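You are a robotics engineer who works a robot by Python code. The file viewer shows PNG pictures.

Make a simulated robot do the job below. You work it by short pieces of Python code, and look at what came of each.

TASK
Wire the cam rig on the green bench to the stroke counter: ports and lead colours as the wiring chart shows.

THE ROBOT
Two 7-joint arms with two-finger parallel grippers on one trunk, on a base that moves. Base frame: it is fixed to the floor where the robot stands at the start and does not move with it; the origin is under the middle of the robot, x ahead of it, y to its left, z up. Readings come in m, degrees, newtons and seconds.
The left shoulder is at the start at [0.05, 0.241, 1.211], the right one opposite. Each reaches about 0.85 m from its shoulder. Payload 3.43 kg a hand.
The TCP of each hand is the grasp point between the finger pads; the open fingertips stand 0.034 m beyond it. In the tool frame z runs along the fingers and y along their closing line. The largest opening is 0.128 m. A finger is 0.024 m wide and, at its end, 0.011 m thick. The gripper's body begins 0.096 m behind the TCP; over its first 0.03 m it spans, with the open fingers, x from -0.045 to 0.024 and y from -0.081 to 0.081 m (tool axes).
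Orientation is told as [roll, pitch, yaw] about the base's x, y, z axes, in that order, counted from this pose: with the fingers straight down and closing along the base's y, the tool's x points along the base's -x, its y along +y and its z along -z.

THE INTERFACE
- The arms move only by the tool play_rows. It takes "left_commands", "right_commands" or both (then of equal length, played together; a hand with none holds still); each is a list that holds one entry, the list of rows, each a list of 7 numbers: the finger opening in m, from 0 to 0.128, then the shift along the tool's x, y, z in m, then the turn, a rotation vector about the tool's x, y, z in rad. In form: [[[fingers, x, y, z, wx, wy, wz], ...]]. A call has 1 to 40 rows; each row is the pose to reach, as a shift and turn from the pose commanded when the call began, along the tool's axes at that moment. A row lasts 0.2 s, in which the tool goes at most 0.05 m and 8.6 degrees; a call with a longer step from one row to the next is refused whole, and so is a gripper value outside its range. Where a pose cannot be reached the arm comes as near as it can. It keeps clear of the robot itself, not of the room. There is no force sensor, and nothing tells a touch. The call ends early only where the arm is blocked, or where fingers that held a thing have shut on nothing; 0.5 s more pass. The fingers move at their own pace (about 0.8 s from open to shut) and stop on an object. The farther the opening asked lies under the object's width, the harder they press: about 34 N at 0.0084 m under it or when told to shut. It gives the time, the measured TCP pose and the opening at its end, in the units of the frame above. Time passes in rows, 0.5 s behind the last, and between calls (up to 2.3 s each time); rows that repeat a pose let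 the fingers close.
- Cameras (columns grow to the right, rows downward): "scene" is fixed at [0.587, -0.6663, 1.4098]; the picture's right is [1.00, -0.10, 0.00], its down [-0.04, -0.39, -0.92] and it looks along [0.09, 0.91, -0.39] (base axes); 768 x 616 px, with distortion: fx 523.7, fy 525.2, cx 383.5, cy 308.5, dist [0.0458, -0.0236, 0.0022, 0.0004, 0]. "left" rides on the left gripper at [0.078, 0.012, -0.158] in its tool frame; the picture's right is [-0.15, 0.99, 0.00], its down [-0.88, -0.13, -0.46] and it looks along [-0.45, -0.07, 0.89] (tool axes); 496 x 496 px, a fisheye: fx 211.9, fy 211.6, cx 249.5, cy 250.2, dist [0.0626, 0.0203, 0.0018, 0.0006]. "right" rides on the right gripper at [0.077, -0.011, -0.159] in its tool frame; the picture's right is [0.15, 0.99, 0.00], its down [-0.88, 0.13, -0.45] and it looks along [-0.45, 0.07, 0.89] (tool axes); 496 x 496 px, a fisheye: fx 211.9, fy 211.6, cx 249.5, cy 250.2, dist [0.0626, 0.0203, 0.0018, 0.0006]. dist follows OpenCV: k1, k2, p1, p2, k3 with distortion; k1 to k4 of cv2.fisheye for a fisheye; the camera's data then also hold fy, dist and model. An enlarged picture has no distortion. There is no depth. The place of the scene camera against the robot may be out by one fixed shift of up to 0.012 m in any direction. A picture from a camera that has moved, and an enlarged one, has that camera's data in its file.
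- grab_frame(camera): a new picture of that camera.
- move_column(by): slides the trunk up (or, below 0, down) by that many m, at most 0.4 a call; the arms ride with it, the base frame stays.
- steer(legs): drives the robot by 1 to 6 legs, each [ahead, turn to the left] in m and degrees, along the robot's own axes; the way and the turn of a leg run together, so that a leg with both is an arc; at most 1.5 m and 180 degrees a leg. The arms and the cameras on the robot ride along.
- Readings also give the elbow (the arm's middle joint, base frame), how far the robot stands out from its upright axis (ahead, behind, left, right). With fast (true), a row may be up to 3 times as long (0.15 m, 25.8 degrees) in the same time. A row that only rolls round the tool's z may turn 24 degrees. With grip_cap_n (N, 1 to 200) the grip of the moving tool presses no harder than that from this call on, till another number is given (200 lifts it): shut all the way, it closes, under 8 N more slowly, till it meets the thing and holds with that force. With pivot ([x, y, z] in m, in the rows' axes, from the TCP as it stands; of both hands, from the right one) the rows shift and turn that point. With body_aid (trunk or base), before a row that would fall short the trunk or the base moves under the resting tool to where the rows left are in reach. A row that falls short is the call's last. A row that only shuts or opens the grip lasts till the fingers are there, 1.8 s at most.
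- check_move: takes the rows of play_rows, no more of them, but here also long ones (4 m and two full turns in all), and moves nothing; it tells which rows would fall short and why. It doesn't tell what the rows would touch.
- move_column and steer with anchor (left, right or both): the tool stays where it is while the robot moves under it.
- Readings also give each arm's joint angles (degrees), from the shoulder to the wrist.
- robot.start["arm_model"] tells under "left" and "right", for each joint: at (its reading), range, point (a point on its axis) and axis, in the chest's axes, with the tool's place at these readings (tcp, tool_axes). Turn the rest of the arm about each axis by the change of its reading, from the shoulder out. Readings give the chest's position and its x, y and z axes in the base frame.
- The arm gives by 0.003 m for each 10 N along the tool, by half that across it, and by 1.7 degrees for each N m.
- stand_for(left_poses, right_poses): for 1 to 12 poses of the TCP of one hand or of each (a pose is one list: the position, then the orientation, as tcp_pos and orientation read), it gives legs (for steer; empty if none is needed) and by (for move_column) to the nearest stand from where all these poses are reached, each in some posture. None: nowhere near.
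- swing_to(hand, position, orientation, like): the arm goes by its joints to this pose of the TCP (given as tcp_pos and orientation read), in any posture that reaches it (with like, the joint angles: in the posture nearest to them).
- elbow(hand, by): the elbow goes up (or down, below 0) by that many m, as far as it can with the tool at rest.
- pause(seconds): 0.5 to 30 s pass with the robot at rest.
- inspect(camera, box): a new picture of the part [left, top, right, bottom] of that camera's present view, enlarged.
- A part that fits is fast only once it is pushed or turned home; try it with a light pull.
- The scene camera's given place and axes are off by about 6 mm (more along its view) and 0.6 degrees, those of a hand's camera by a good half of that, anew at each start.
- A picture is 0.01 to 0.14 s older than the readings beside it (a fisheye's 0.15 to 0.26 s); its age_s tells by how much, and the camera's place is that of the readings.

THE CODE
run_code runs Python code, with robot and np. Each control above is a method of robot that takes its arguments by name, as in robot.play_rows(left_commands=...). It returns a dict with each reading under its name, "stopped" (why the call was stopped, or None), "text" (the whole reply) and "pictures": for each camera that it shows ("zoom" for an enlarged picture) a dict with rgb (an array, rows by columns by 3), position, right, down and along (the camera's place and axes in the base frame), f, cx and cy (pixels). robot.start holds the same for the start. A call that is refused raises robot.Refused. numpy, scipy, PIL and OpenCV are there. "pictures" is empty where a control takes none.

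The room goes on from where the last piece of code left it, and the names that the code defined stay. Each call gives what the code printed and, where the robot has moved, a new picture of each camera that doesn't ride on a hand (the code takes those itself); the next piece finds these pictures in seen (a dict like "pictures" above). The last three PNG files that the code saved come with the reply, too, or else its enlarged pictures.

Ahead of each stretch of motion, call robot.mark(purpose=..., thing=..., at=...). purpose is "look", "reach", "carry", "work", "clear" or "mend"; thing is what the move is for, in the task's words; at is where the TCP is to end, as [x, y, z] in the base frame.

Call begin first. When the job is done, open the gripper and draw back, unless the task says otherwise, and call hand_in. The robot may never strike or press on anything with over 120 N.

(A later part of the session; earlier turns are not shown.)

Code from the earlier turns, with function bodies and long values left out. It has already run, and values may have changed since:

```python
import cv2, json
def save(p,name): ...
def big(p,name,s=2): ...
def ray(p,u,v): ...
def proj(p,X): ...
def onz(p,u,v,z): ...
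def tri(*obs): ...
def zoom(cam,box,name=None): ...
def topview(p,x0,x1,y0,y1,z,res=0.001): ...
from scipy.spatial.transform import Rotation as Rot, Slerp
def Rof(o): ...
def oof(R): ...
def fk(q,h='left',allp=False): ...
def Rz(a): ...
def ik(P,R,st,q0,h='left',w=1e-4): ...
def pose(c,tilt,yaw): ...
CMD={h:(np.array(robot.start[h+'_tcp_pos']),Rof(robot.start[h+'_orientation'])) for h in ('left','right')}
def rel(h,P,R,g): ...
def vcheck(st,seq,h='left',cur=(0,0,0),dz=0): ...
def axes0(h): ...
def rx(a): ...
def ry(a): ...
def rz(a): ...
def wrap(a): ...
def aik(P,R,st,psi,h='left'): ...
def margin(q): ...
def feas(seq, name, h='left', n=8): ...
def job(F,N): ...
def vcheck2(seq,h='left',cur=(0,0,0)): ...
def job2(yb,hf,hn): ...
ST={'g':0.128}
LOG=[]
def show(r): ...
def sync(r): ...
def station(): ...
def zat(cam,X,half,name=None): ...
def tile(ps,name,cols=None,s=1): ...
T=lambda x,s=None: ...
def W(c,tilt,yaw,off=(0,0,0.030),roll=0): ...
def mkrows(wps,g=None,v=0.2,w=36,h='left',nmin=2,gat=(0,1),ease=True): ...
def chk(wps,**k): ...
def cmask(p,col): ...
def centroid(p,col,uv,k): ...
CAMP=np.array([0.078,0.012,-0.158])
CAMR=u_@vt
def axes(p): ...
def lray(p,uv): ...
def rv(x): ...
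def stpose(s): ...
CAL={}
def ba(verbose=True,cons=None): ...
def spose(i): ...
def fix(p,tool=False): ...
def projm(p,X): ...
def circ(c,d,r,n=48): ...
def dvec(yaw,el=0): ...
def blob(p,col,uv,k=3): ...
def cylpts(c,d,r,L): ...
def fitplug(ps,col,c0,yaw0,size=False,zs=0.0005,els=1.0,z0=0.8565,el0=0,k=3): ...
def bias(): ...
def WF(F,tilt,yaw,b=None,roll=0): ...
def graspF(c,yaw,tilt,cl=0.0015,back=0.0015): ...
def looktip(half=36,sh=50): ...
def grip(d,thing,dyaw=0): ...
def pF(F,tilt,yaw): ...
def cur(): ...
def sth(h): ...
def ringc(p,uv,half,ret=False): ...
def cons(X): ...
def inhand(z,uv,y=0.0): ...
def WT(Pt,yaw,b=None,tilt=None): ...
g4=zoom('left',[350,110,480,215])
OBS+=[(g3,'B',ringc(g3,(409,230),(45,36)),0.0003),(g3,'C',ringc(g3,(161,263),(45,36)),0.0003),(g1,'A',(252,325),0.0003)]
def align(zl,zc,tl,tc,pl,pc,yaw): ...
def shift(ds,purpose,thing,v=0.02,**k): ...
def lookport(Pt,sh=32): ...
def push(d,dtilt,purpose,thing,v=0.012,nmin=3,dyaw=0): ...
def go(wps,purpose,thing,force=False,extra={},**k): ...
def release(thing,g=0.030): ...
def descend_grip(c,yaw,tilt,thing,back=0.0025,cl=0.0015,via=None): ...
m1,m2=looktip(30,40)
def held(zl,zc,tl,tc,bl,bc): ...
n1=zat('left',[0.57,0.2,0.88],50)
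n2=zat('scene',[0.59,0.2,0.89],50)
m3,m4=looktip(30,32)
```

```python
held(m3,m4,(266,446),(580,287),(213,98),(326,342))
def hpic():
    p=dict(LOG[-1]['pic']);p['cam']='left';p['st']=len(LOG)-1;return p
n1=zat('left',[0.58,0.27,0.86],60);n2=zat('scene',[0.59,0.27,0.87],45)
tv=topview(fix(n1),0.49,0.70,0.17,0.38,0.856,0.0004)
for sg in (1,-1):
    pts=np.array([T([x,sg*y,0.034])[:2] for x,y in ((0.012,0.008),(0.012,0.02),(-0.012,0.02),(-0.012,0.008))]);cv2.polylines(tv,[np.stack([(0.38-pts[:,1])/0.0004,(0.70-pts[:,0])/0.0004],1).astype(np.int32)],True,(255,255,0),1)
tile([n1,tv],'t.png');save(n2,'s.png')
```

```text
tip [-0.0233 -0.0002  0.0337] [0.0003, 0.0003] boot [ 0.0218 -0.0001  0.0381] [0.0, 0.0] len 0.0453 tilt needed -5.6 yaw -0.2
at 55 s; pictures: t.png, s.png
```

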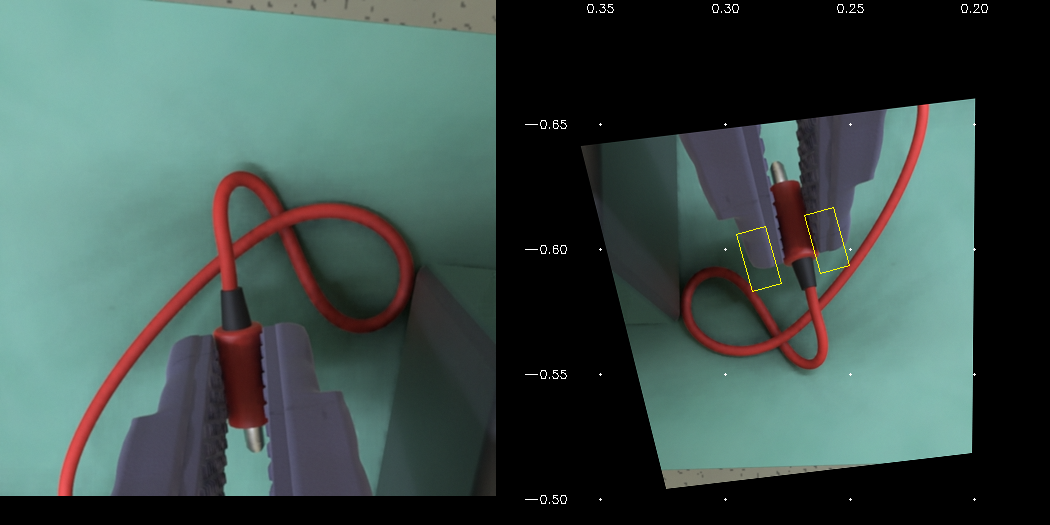

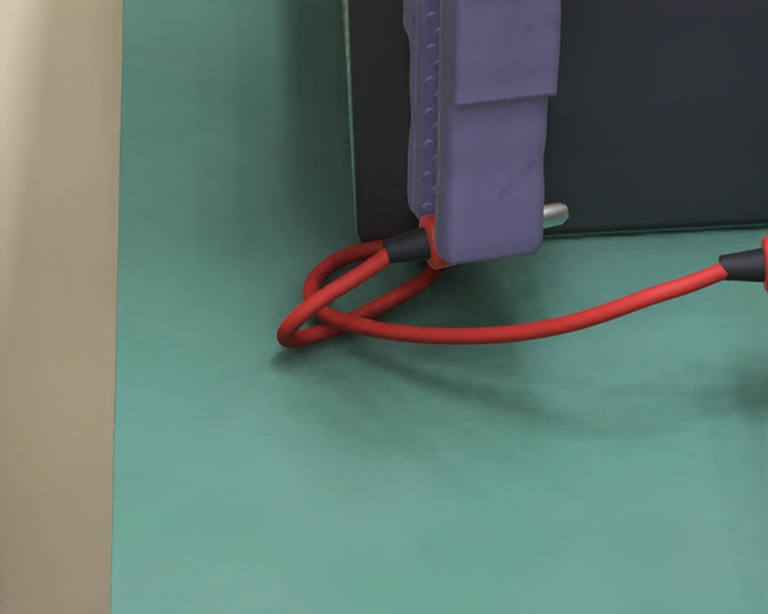

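```python
w1=WF([0.615,0.279,0.858],-5,15);w2=WF([0.6165,0.2794,0.8525],3,15)
rows,_=mkrows([w1],v=0.06)
rows+=[rows[-1],rel('left',*w1,0.018),rel('left',(w1[0]+w2[0])/2,Rof([0,1,15]),0.018),rel('left',*w2,0.018)]
print(robot.check_move(left_commands=[rows])['text'])
robot.mark(purpose='mend',thing='red lead, other plug',at=[float(x) for x in w2[0]])
r=robot.play_rows(left_commands=[rows]);CMD['left']=w2;ST['g']=0.018;show(r)
m3,m4=looktip(45,45);big(LOG[-1]['pic'],'l.png')
```

```text
every row is in reach
t 58.1 stopped None tcp [0.6153, 0.2795, 0.8862] [-0.2, -2.8, 14.9] open 0.0148 
 q [43.8, 127.7, -89.0, 127.7, 87.7, -42.3, 47.8] elbow [0.4161, 0.3657, 1.3367] base [0.2186, -0.0994, -30.8] chest [0.2177, -0.0963, 1.21]
 cmd [0.6148 0.2789 0.8865] [ 0. -3. 15.]
F [0.6168 0.2789 0.8525] [-0.14 -2.81 14.94] bias [ 0.0003 -0.0005 -0.    ]
at 58 s; pictures: scene, t.png, l.png
```

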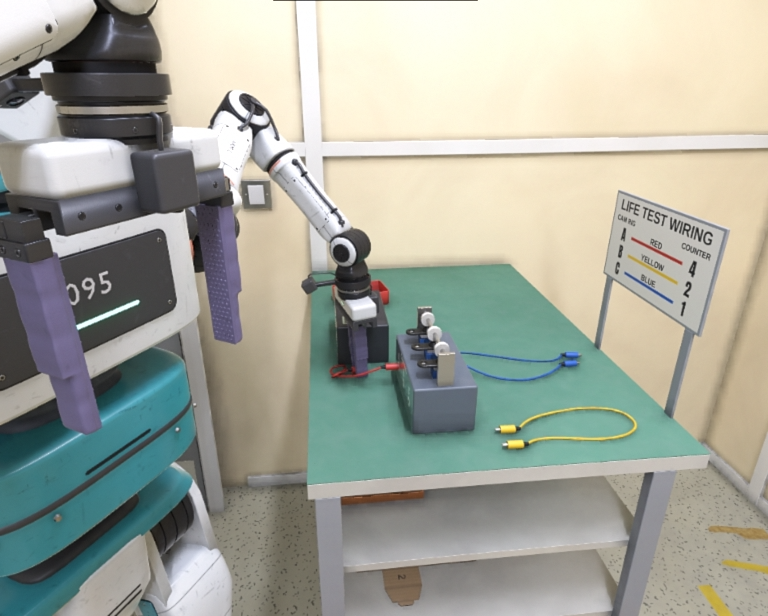

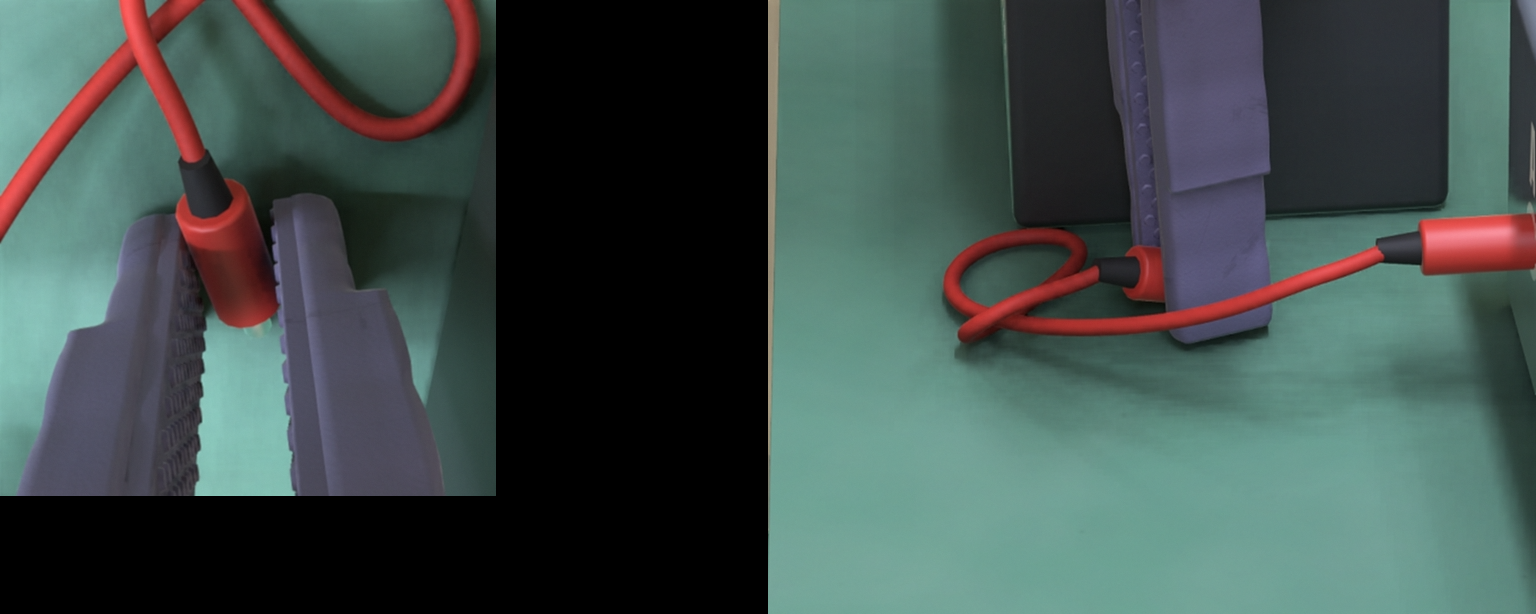

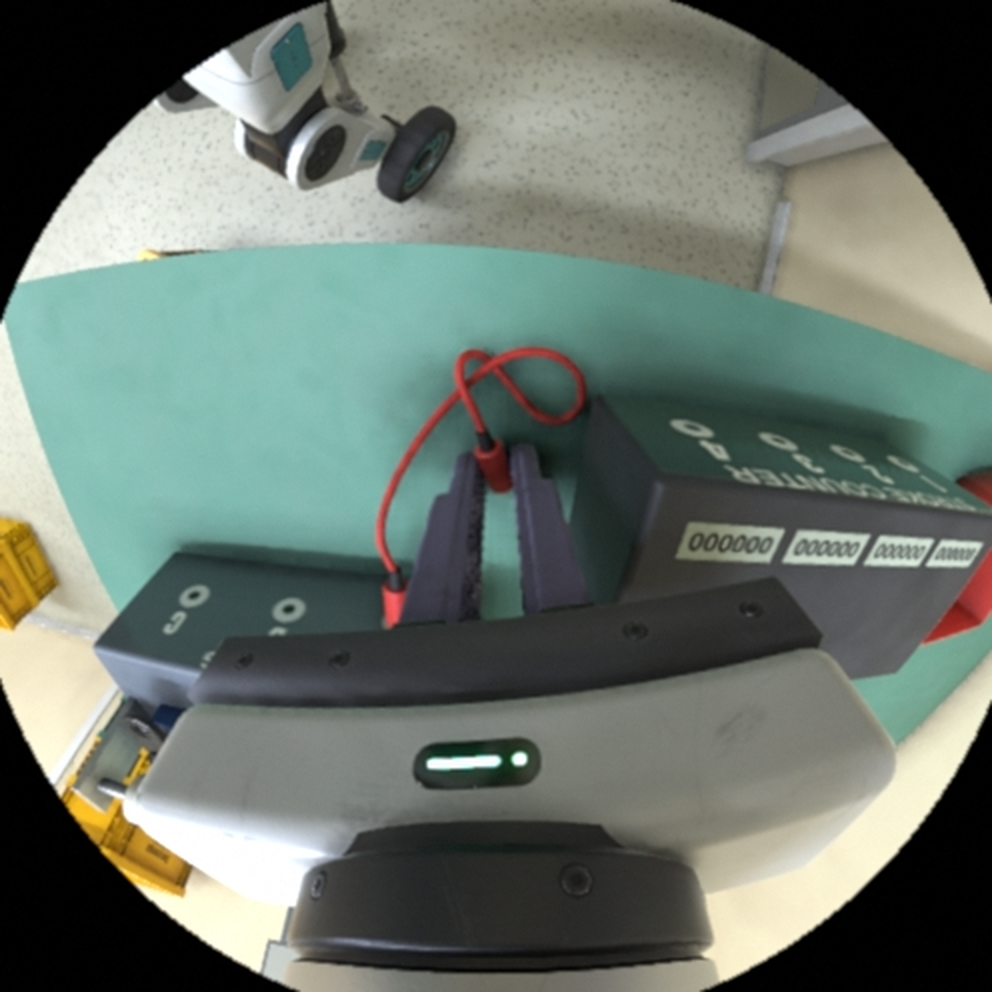

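```python
def stpose(s):
    R2=axes(s['pic'])@CAMR.T;R=Rot.from_matrix([s['R'],R2]).mean().as_matrix();P2=s['pic']['position']-R@CAMP
    if s.get('camonly'): 
        R=Rot.from_matrix(R2).as_matrix();return s['pic']['position']-R@CAMP,R
    return (s['P']+P2)/2,R
for s in LOG: 
    R=Rot.from_matrix(axes(s['pic'])@CAMR.T).as_matrix();print(((s['pic']['position']-R@CAMP-s['P'])*1000).round(1),((s['P']-s['cP'])*1000).round(1),(oof(R)-oof(s['R'])).round(2))
station();LOG[-1]['camonly']=True
o1=zat('left',T([0,0,0.03]),28);o2=zat('scene',T([0.008,0,0.025]),25);tile([o1,o2],'t.png')
o3=zoom('left',[325,195,465,290]);o3.update(cam='left',st=len(LOG)-1);tile([o3],'u.png',s=2)
o4=zat('left',(CAL['X']['B']+CAL['X']['C'])/2,40,'v.png')
print(stpose(LOG[-1])[0],stpose(LOG[-2])[0])
```

```text
[ 1.1  0.6 -1.1] [0. 0. 0.] [-0.04 -0.03  0.07]
[ 0.4 -0.7  1.7] [-1.2  1.2 -4.4] [ 0.03 -0.08 -0.  ]
[-0.1 -0.4 -0.1] [ 0.8  1.1 -2.7] [ 0.13  0.11 -0.1 ]
[-1.4  0.9  0.4] [ 1.5  0.6 -1.8] [-0.01  0.1  -0.03]
[-1.6 -2.1 -0.4] [ 0.8  2.5 -1.2] [-0.04  0.17 -0.01]
[ 1.3 -0.9  1. ] [-0.7  0.5 -0.5] [ 0.18  0.09 -0.06]
[ 0.4 -1.9 -0.9] [-0.8  1.2  0.4] [-0.04  0.18  0.02]
[ 0.  -0.4 -0.8] [-0.8  1.2  0.1] [-0.03  0.07 -0.13]
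[ 0.3 -1.4 -0.5] [-6.2  1.5  0.2] [-0.   0.1  0. ]
[-1.3 -2.7 -0. ] [-3.8  1.7  0.4] [-0.07  0.15  0.02]
[-2.  -2.2  0.1] [1.5 2.1 0.2] [ 0.14  0.02 -0.  ]
[-0.8 -1.1 -0.2] [-0.4  0.4 -0.8] [-0.03  0.14  0.04]
[-1.7  0.1  0.9] [ 0.1 -0.2 -0.1] [0.02 0.02 0.13]
[-0.8  0.6 -1.6] [-0.5 -0.7 -0.9] [-0.11  0.03 -0.01]
[-0.3 -1.1  0.8] [0.1 0.8 2.2] [ 0.    0.04 -0.22]
[-0.3 -1.7  0.4] [ 0.5  0.6 -0.3] [ 0.12 -0.02  0.08]
[0.615  0.2778 0.8866] [0.6152 0.2786 0.8864]
at 58 s; pictures: t.png, u.png, v.png
```

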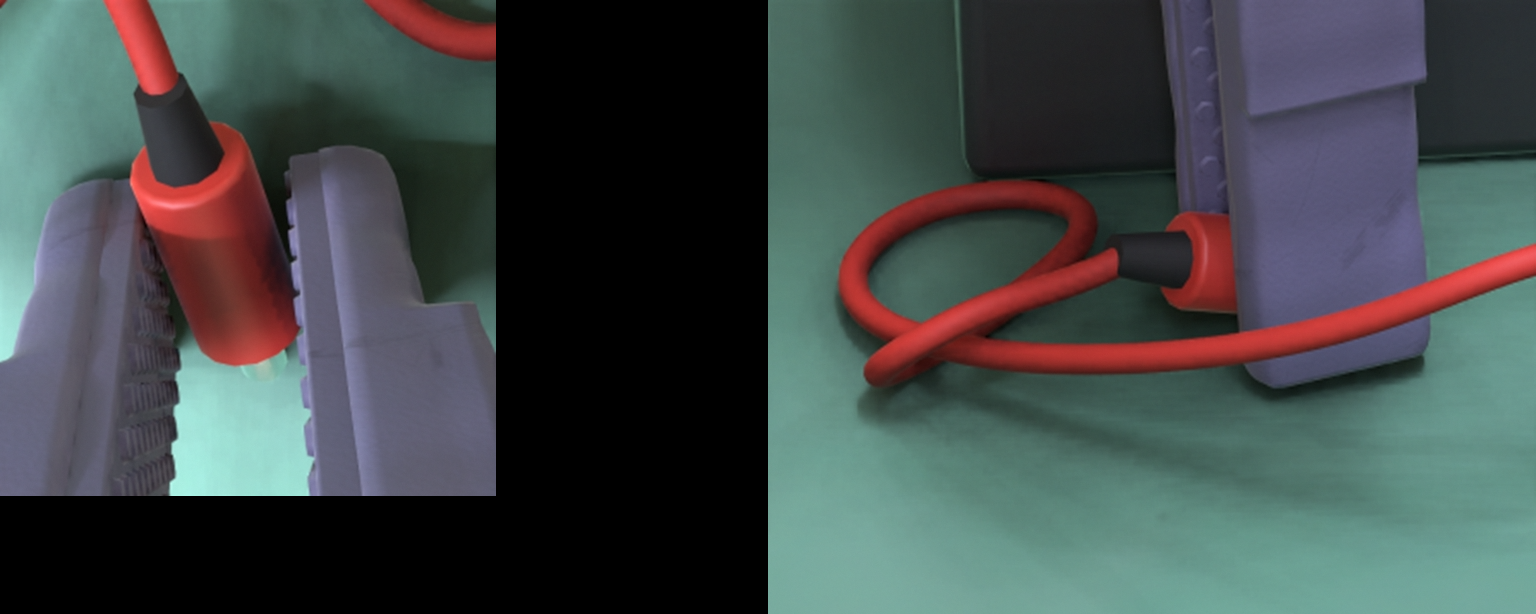

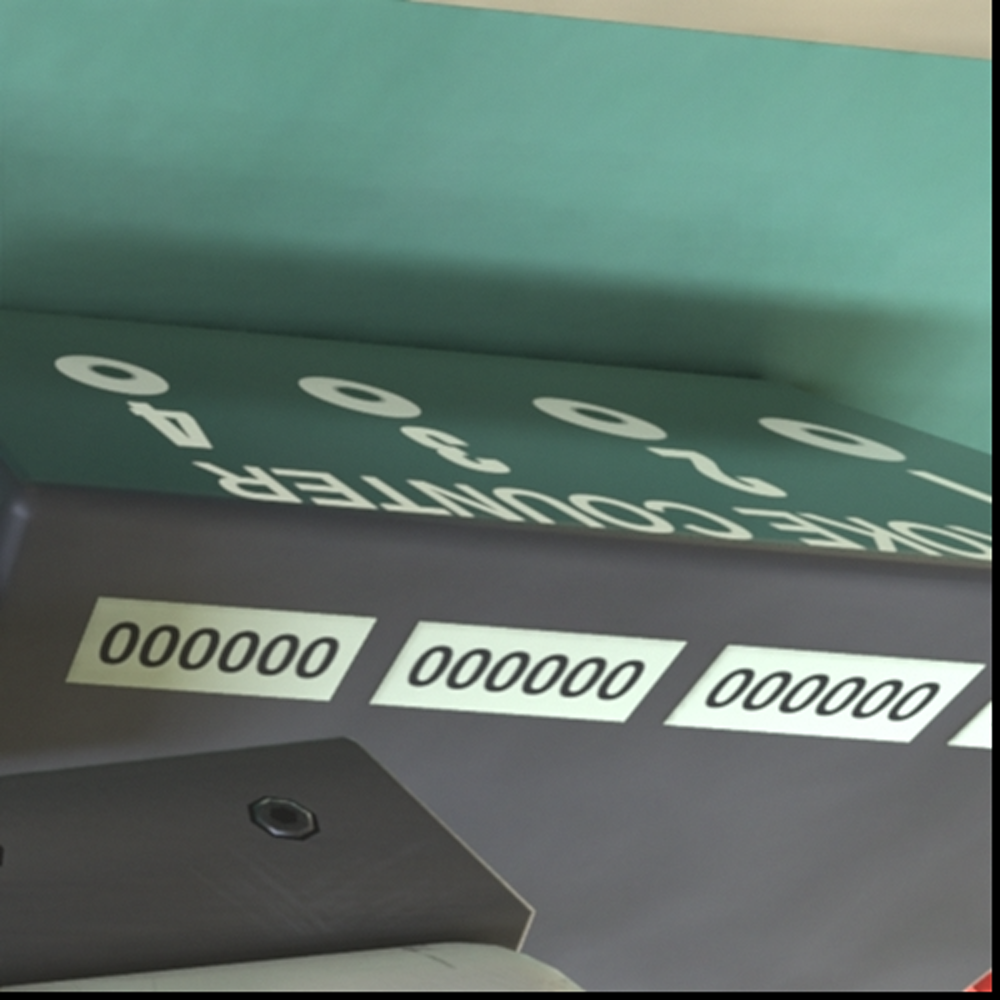

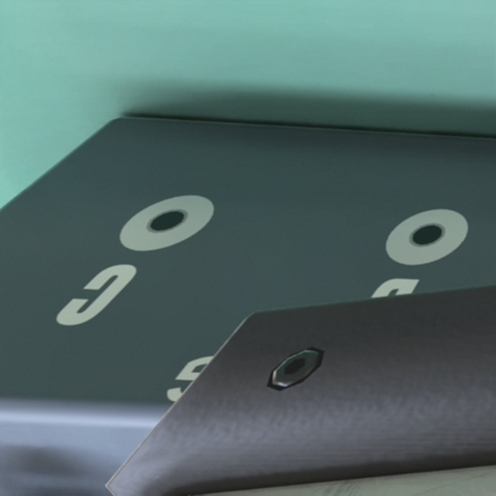

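```python
LOG[-1]['camonly']=False
OBS+=[(o4,'C',(167,222),0.0003),(o4,'B',(427,236),0.0003)]
for k,uv in {'4':(138.6,385.7),'3':(218.5,372.9),'2':(301.3,359.7),'1':(387.9,346.1)}.items(): OBS.append((g4,k,uv,0.0004))
for k,uv in {'4':(55.5,187),'3':(179,198),'2':(299,208.8),'1':(415,219)}.items(): OBS.append((o3,k,uv,0.0004))
OBS+=[(o3,'d4a',(49.5,298.5),0.0005),(o3,'d4b',(32.5,341),0.0005),(g4,'d4a',(147.5,448),0.0005),(g4,'d4b',(138,474.5),0.0005)]
ba(cons=cons)
X=CAL['X'];dd=X['1']-X['4'];print('cnt yaw',np.degrees(np.arctan2(-dd[0],dd[1])))
bt,e=tri((fix(o1,True),158,85),(fix(o2,True),347,257));rf,e2=tri((fix(o1,True),189,167),(fix(o2,True),413,260))
o,d=ray(fix(o1,True),264,368);ts=np.linspace(0.19,0.25,601);pp=o+ts[:,None]*d;ll=np.linalg.norm(pp-bt,axis=1);i=np.where(np.diff(np.sign(ll-0.045)))[0]
print(bt,e,rf,e2,pp[i])
```

```text
hand [ 0.0047  0.     -0.0027] [-0.1834 -0.0871  0.0851] scene [-0.0058  0.0043 -0.0017] [-0.3508  0.0052  0.369 ] ft [-0.0002  0.001   0.    ]
[('r2', 'l', 1, np.float64(0.8)), ('c2', 's', None, np.float64(1.8)), ('y2', 'l', 6, np.float64(1.7))]
1 [0.5666 0.4806 0.8932] [1.8 9.1 6.4]
2 [0.5675 0.4372 0.8932] [1.8 7.3 6.4]
3 [0.5685 0.3939 0.8932] [1.8 5.6 6.4]
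4 [0.5694 0.3506 0.8932] [1.9 3.8 6.4]
A [0.6913 0.2348 0.8902] [0.6 0.4 0.9]
B [0.6931 0.173  0.8902] [0.5 0.4 0.9]
C [0.695  0.1112 0.8902] [0.5 0.5 0.9]
b1 [1.0815 0.3125 0.8557] [0.9 0.8 0.9]
b2 [1.0757 0.2726 0.8558] [0.8 0.7 0.9]
c1 [ 0.5222 -0.0318  0.8491] [1.  1.2 1. ]
c2 [ 1.171  -0.0134  0.8492] [1.9 1.3 1. ]
d1a [0.5817 0.5047 0.9399] [0.9 1.5 1.4]
d1b [0.5958 0.5052 0.9398] [0.9 1.5 1.4]
d4a [0.5851 0.3339 0.9399] [0.7 0.9 1.4]
d4b [0.5992 0.3344 0.9399] [0.8 0.9 1.4]
r1 [1.0564 0.1987 0.8572] [0.8 0.7 1. ]
r2 [1.0294 0.1674 0.8557] [0.6 0.6 0.9]
y1 [0.8608 0.0655 0.8556] [0.6 0.6 0.9]
y2 [0.8609 0.0245 0.8556] [0.6 0.6 0.9]
last station [0.6151 0.2785 0.8868] [-0.1542 -2.8248 15.0093] minus cmd [ 0.0003 -0.0004  0.0003]
cnt yaw 1.2036594644430696
[ 0.0267 -0.0034  0.018 ] [0.0003, 0.0003] [ 0.0169 -0.002   0.0214] [0.0002, 0.0002] [[-0.0145  0.0017  0.0351]]
at 58 s; pictures: none, as the robot has not moved
```

```python
P,R=spose(len(LOG)-1);c=P+R@np.array([0.006,-0.0008,0.0267]);print(c)
F=c-0.0035*dvec(17);F[2]=0.8528
w=WF(F,-7,18,bias()[0])
rows,_=mkrows([w],v=0.03,w=25,ease=False);rows+=[rows[-1],[0.0]+rows[-1][1:]]
print(robot.check_move(left_commands=[rows])['text'])
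robot.mark(purpose='mend',thing='red lead, other plug',at=[float(x) for x in w[0]])
r=robot.play_rows(left_commands=[rows]);CMD['left']=w;ST['g']=0.0;show(r)
m3,m4=looktip(30,32)
```

```text
[0.6108 0.2765 0.8598]
every row is in reach
t 60.3 stopped None tcp [0.6119, 0.278, 0.8857] [-0.2, 7.1, 18.0] open 0.0118 
 q [43.6, 123.3, -85.6, 120.4, 101.5, -52.5, 40.7] elbow [0.4331, 0.3694, 1.3223] base [0.2186, -0.0994, -30.8] chest [0.2175, -0.096, 1.2099]
 cmd [0.6112 0.2773 0.8862] [ 0.  7. 18.]
F [0.6079 0.2759 0.8523] [-0.21  7.2  18.  ] bias [ 0.0006 -0.     -0.0002]
at 60 s; pictures: scene, t.png
```

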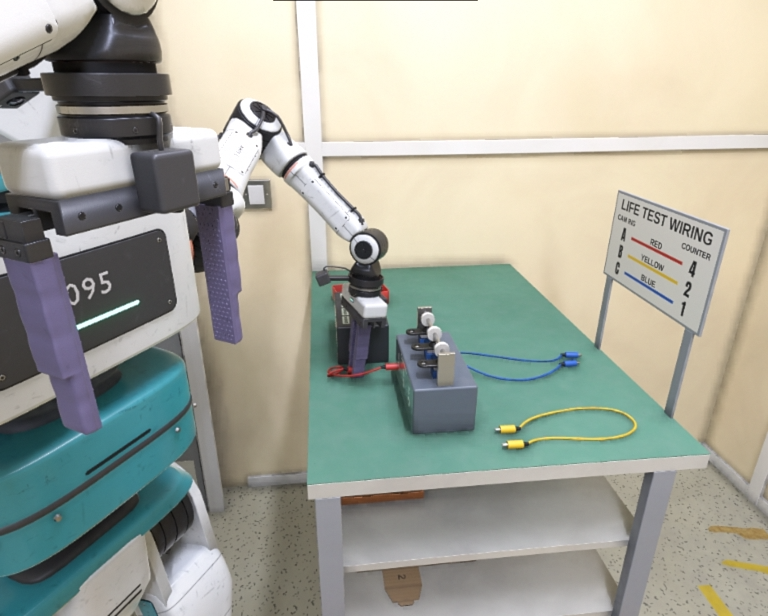

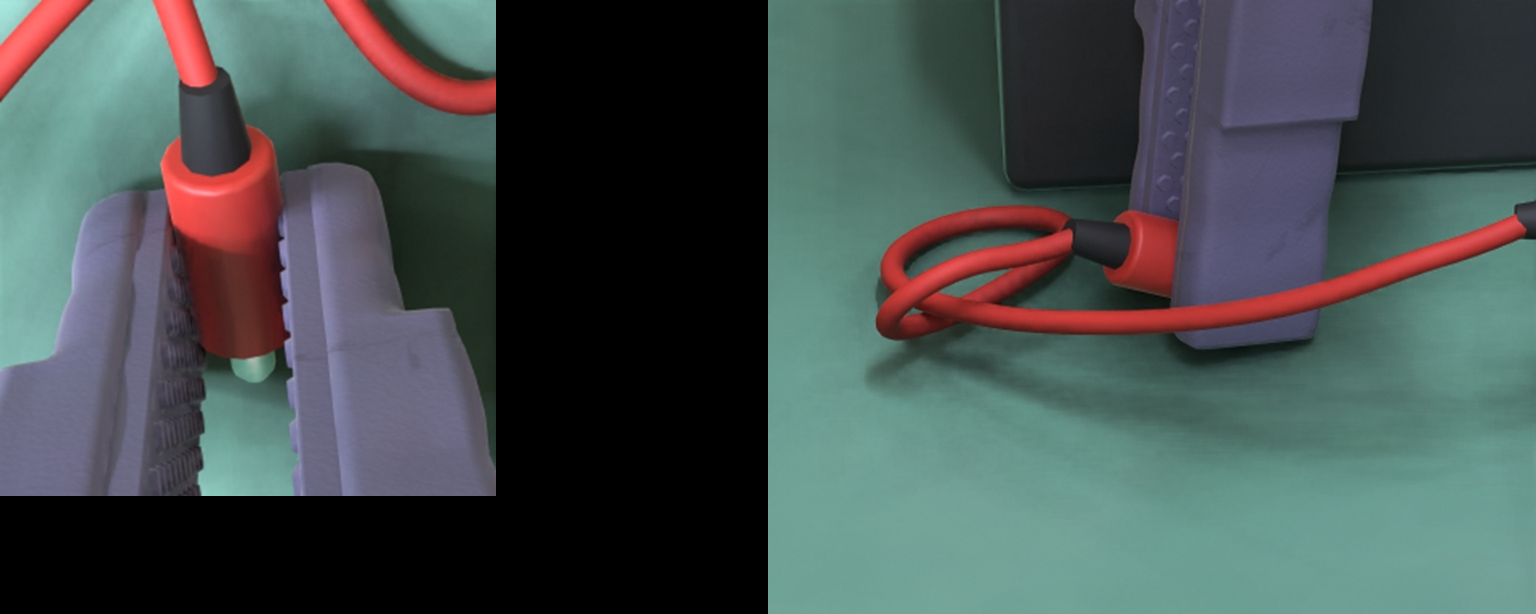

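```python
bt,e=tri((fix(m3,True),205,80),(fix(m4,True),303,236));print(bt,e)
robot.mark(purpose='mend',thing='red lead, other plug',at=[float(x) for x in CMD['left'][0]])
r=robot.play_rows(left_commands=[[[0.032,0,0,0,0,0,0]]]);ST['g']=0.032;show(r)
m3,m4=looktip(45,40);big(LOG[-1]['pic'],'l.png')
```

```text
[0.0288 0.0004 0.0187] [0.0002, 0.0002]
t 61.1 stopped None tcp [0.6119, 0.278, 0.8857] [-0.2, 7.1, 18.0] open 0.0316 
 q [43.6, 123.3, -85.6, 120.4, 101.5, -52.5, 40.7] elbow [0.4331, 0.3694, 1.3223] base [0.2186, -0.0994, -30.8] chest [0.2174, -0.096, 1.21]
 cmd [0.6112 0.2773 0.8862] [ 0.  7. 18.]
F [0.6079 0.2759 0.8523] [-0.21  7.2  18.  ] bias [ 0.0006 -0.0001 -0.0002]
at 61 s; pictures: scene, t.png, l.png
```

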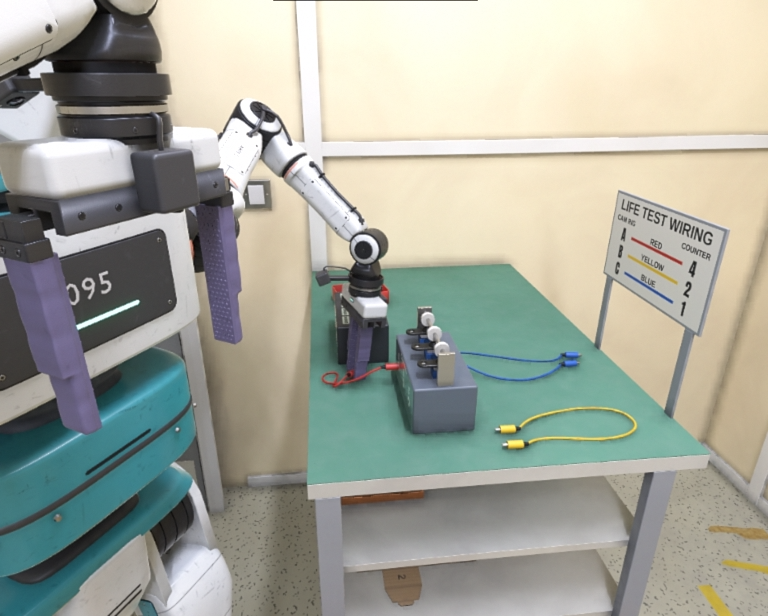

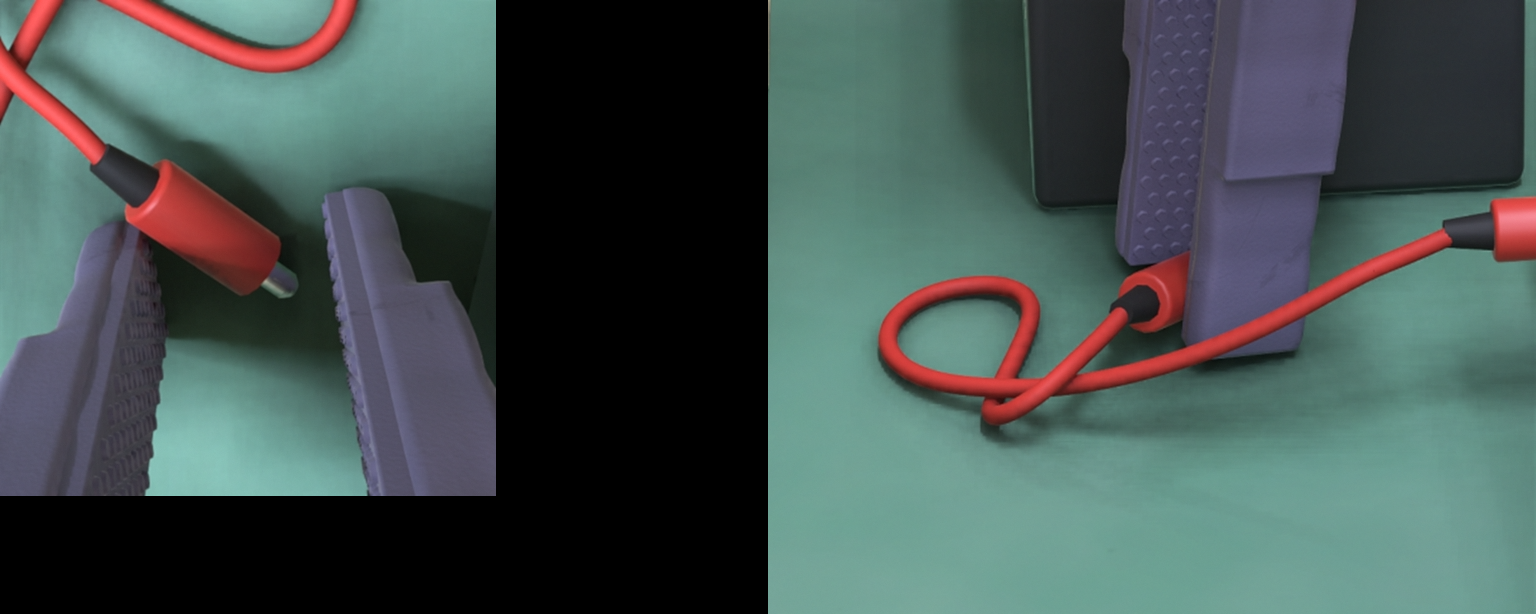

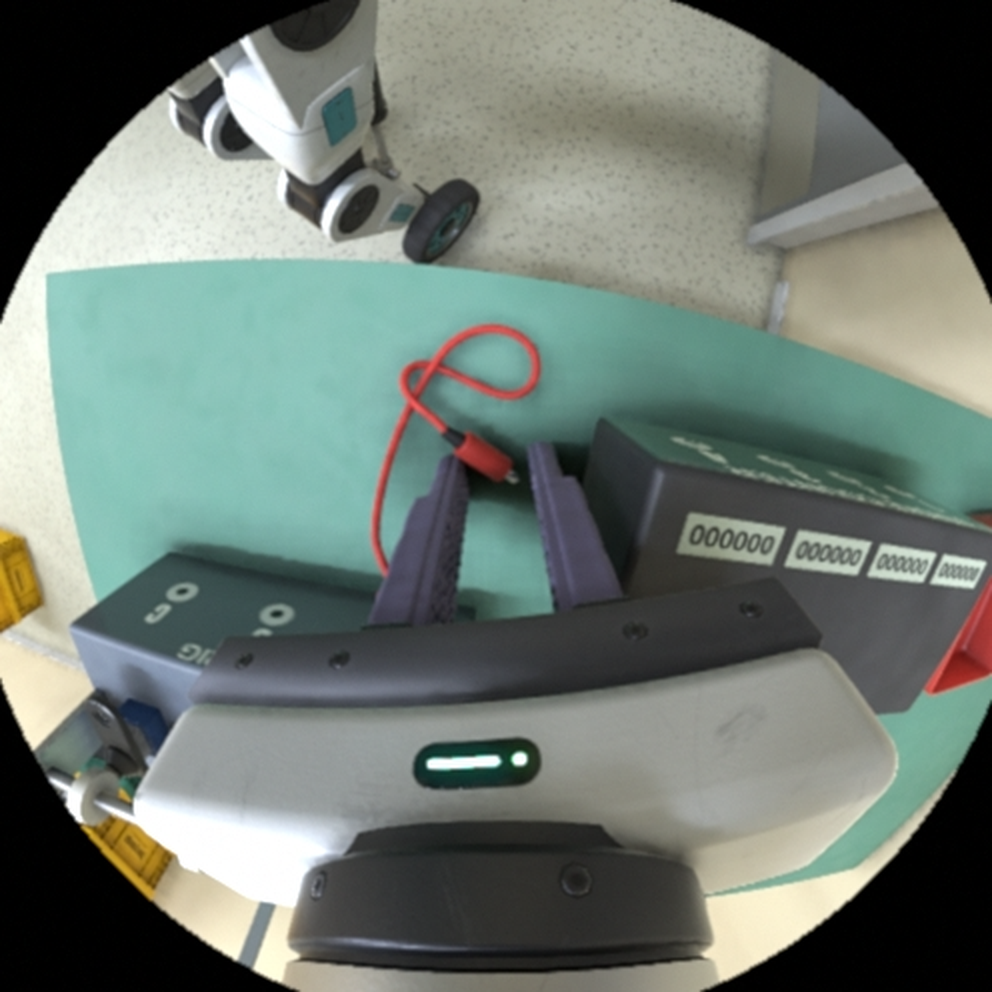

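```python
o1=zat('left',T([0.005,0,0.03]),32);o2=zat('scene',T([0.012,-0.005,0.028]),25);tile([o1,o2],'t.png')
bt,e=tri((fix(m3),99,157),(fix(m4),353,311));print('boot',bt,e)
o,d=ray(fix(m3),291,290);ts=np.linspace(0.18,0.25,701);pp=o+ts[:,None]*d;ll=np.linalg.norm(pp-bt,axis=1);i=np.where(np.diff(np.sign(ll-0.045)))[0];print(pp[i],ll.min(),pp[ll.argmin()])
c,yw,el=fitplug([o1],'r',bt+0.0225*dvec(58,-12),58,z0=0.858,zs=0.002,els=10,el0=-12,k=5)
P,R=spose(len(LOG)-1);print('finger corners',P+R@[0.012,-0.0165,0.025],P+R@[-0.012,-0.0165,0.025],P+R@[0.012,0.0165,0.025])
```

```text
boot [0.5892 0.2483 0.8665] [0.0, 0.0]
[[0.6108 0.2855 0.8534]] 0.039545166062421706 [0.6046 0.284  0.8739]
plug [0.6004 0.2675 0.8592] yaw 61.9 el -14.6 r 6.50 L 26.00 off [-0.    0.    0.18] rms 0.78
finger corners [0.6027 0.2569 0.8628] [0.6254 0.2643 0.8598] [0.5925 0.2883 0.8626]
at 61 s; pictures: t.png
```

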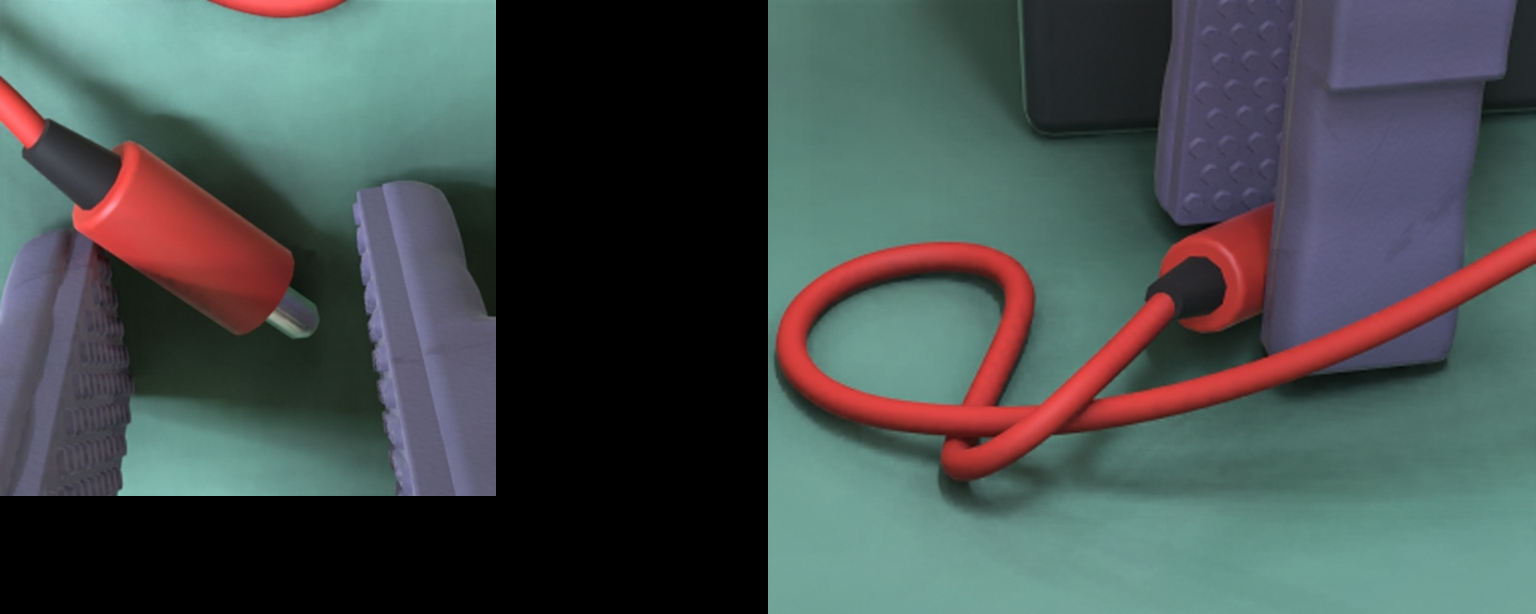

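```python
c=np.array([0.6002,0.2672,0.8595]);F=c-0.0045*dvec(62)+0.001*dvec(152);F[2]=0.8528
r=go([WF(F,-7,63,bias()[0])],'mend','red lead, other plug',g=0.029,w=40,gat=(0.6,1))
m3,m4=looktip(36,40);big(LOG[-1]['pic'],'l.png')
```

```text
t 63.3 stopped None tcp [0.599, 0.268, 0.8879] [0.2, 6.9, 63.0] open 0.0286 
 q [40.2, 127.5, -87.6, 124.2, 105.1, -43.1, 81.4] elbow [0.4206, 0.3633, 1.343] base [0.2186, -0.0994, -30.8] chest [0.2175, -0.096, 1.2099]
 cmd [0.5984 0.2675 0.8867] [ 0.  7. 63.]
F [0.597  0.2642 0.8542] [ 0.21  6.95 62.99] bias [0.0005 0.0004 0.0012]
at 63 s; pictures: scene, t.png, l.png
```

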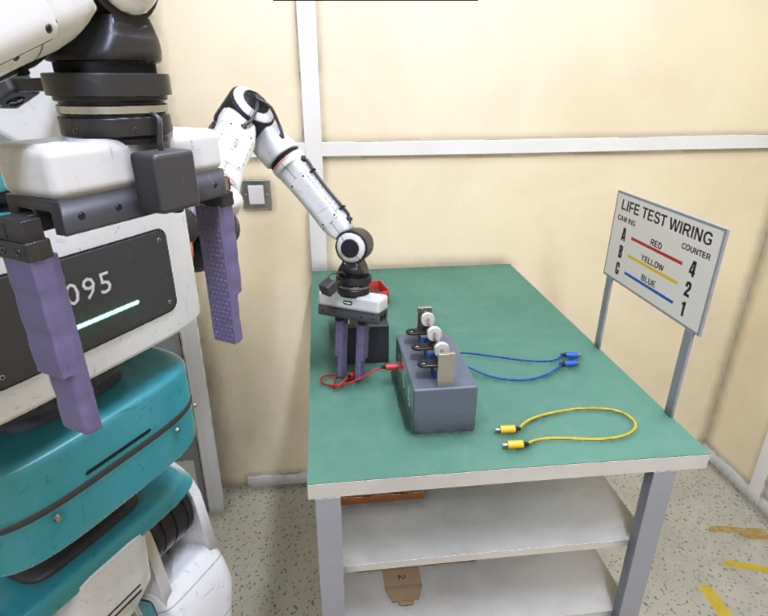

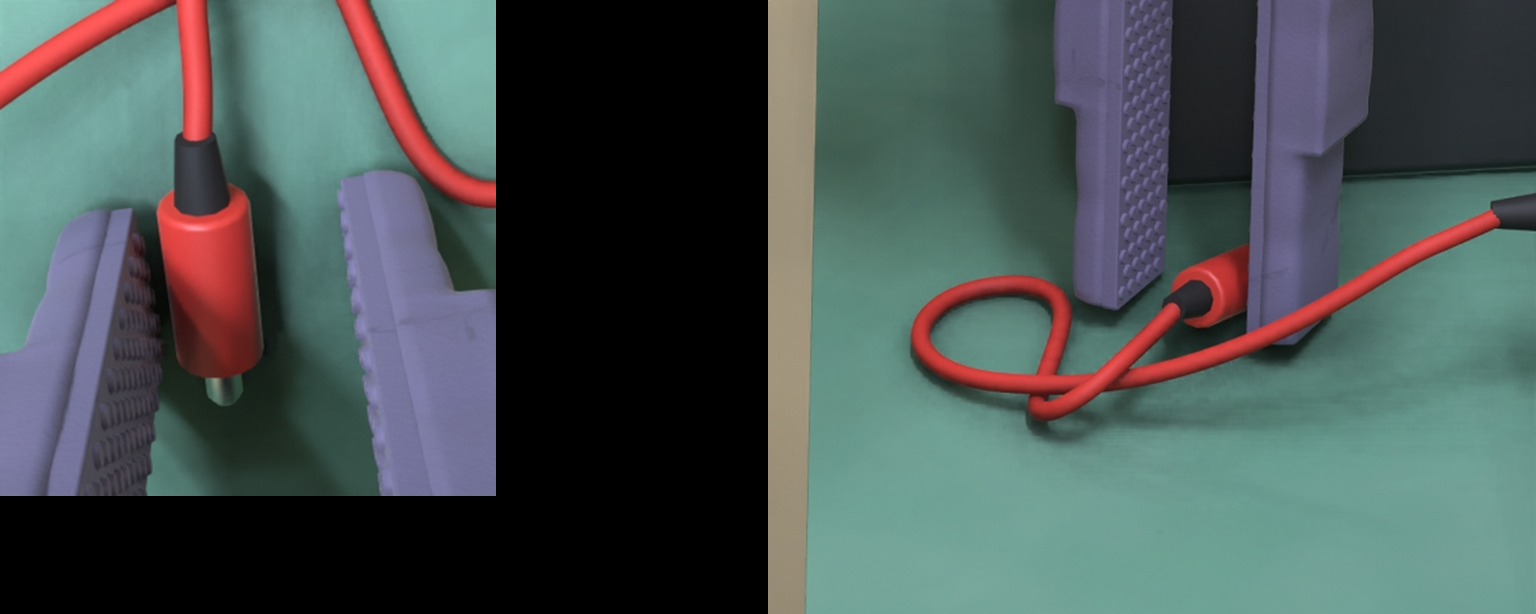

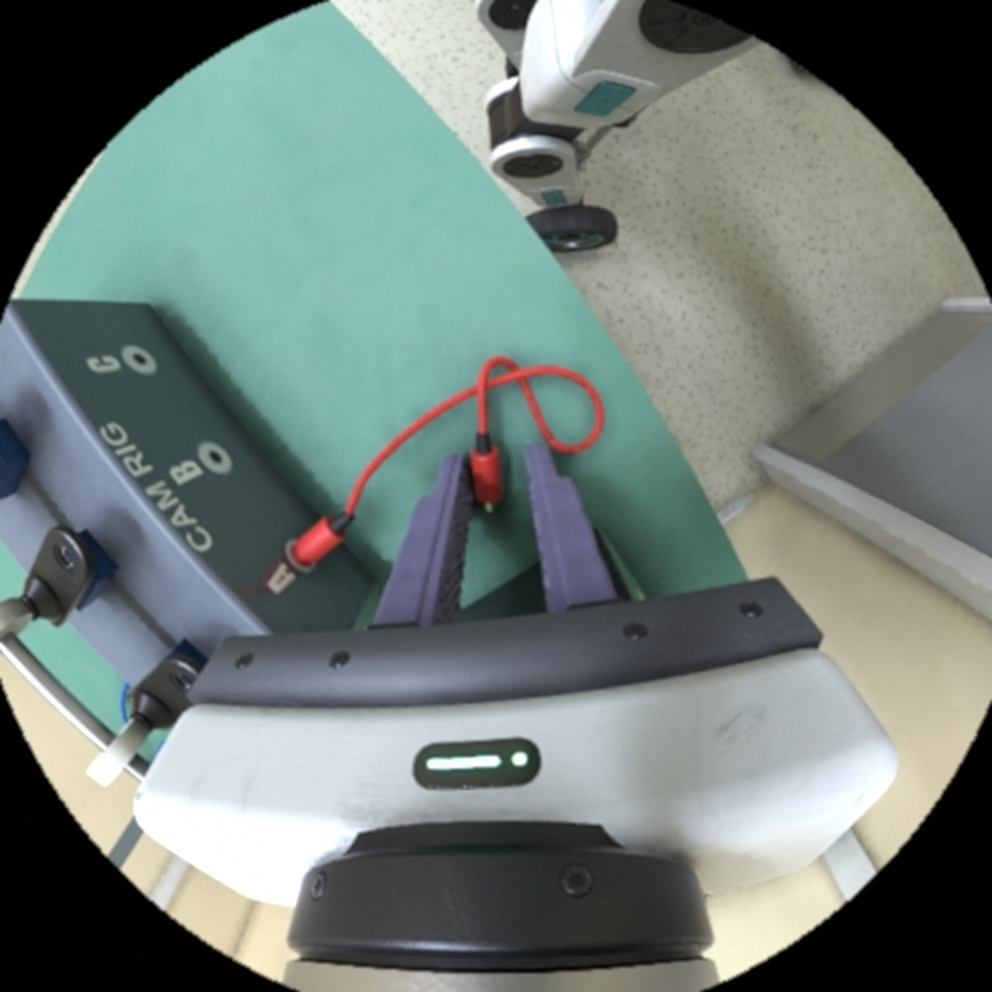

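```python
bt,e=tri((fix(m3,True),194,139),(fix(m4,True),406,307));print('boot',bt,e)
o,d=ray(fix(m3,True),225,399);ts=np.linspace(0.18,0.25,701);pp=o+ts[:,None]*d;ll=np.linalg.norm(pp-bt,axis=1);i=np.where(np.diff(np.sign(ll-0.045)))[0];print(pp[i])
c,yw,el=fitplug([m3],'r',[0.602,0.265,0.859],60,z0=0.859,zs=0.002,els=10,el0=-14,k=5)
P,R=spose(len(LOG)-1);print(R.T@(c-P),R.T@dvec(yw,el))
```

```text
boot [ 0.0238 -0.0038  0.0246] [0.0002, 0.0002]
[[-0.0205 -0.0068  0.0321]]
plug [0.6018 0.2616 0.859 ] yaw 59.2 el -14.3 r 6.50 L 26.00 off [-0.    0.   -0.25] rms 0.44
[ 0.0007 -0.0054  0.0292] [-0.9896 -0.0648  0.1282]
at 63 s; pictures: none, as the robot has not moved
```

```python
def grip(d,thing,dyaw=0,purpose='reach'):
    P=CMD['left'][0]+np.array(d);R=Rz(dyaw)@CMD['left'][1]
    if dyaw: P=P+(CMD['left'][1]-R)@[0,0,0.034]
    rows=[rel('left',P,R,ST['g']),rel('left',P,R,0.0)]
    robot.mark(purpose=purpose,thing=thing,at=[round(float(x),4) for x in P])
    r=robot.play_rows(left_commands=[rows]);CMD['left']=(P,R);ST['g']=0.0;show(r);return r
r=grip(-0.004*dvec(61)-0.0052*dvec(153)+[0,0,-0.0012],'red lead, other plug',-3.5,'mend')
m3,m4=looktip(30,32)
```

```text
t 64.3 stopped None tcp [0.6025, 0.2627, 0.8864] [0.0, 7.2, 59.5] open 0.0118 
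 q [40.2, 126.4, -86.8, 124.2, 104.5, -43.7, 79.5] elbow [0.4234, 0.3657, 1.3376] base [0.2186, -0.0994, -30.8] chest [0.2175, -0.096, 1.21]
 cmd [0.6014 0.2615 0.8855] [ 0.   7.  59.5]
F [0.5999 0.258  0.8521] [ 0.03  7.2  59.5 ] bias [0.0006 0.0001 0.0003]
at 64 s; pictures: scene, t.png
```

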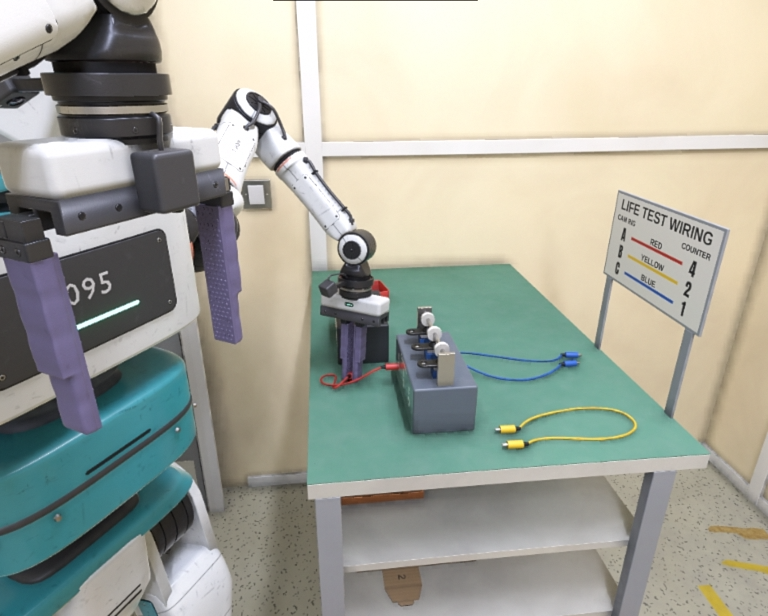

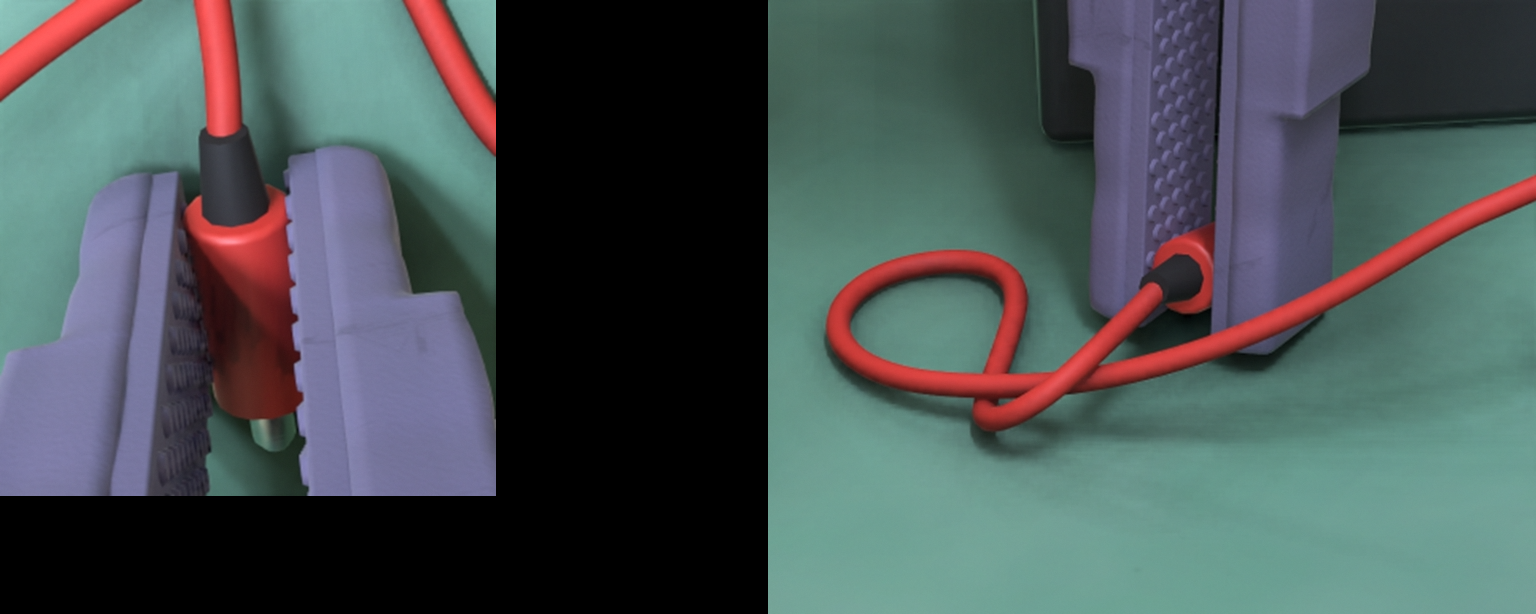

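```python
bt,e=tri((fix(m3,True),224,134),(fix(m4,True),383,289));print('boot',bt,e)
for hn in (-20,-16,-12):
    N=sth(hn);print(hn,vcheck2([('',pF([0.59,0.275,0.905],3,15),sth(-30.8)),('',pF([0.59,0.275,0.905],3,15),N),('',pF([0.54,0.305,0.90],9,5),N),('',pF([0.533,0.352,0.886],9,1.4),N),('',pF([0.563,0.352,0.886],9,1.4),N),('',pF([0.54,0.352,1.0],9,1.4),N)],cur=cur()))
r=go([WF([0.598,0.264,0.88],-5,50),WF([0.59,0.275,0.905],3,15)],'carry','red lead, other plug',v=0.08,w=36)
robot.mark(purpose='carry',thing='red lead, other plug',at=[float(x) for x in CMD['left'][0]])
r=robot.steer(legs=[[0,20]],anchor='left');sync(r);show(r)
m3,m4=looktip(30,32);big(LOG[-1]['pic'],'l.png')
def resync():
    P,R=stpose(LOG[-1]);CMD['left']=(P,R);LOG[-1]['cP']=P;LOG[-1]['cR']=R
resync()
```

```text
boot [0.0202 0.0007 0.0219] [0.0006, 0.0006]
-20 every row is in reach
-16 every row is in reach
-12 every row is in reach
t 66.5 stopped None tcp [0.588, 0.2742, 0.9386] [0.0, -3.0, 14.7] open 0.0118 
 q [44.5, 139.3, -84.3, 135.0, 95.2, -46.5, 41.9] elbow [0.3646, 0.3516, 1.3698] base [0.2186, -0.0994, -30.8] chest [0.2186, -0.0977, 1.2111]
 cmd [0.5883 0.2745 0.939 ] [ 0. -3. 15.]
t 70.2 stopped None tcp [0.5906, 0.2733, 0.9382] [0.0, -2.9, 14.8] open 0.0118 
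 q [38.2, 104.1, -52.9, 128.2, 87.9, -70.7, 54.5] elbow [0.3453, 0.43, 1.2628] base [0.2166, -0.0958, -11.0] chest [0.2186, -0.0977, 1.211]
 cmd [0.5906 0.2733 0.9382] [ 0.  -2.9 14.8]
F [0.5916 0.2739 0.9051] [ 0.05 -2.84 14.8 ] bias [-0.0007  0.0001  0.0009]
at 70 s; pictures: scene, t.png, l.png
```

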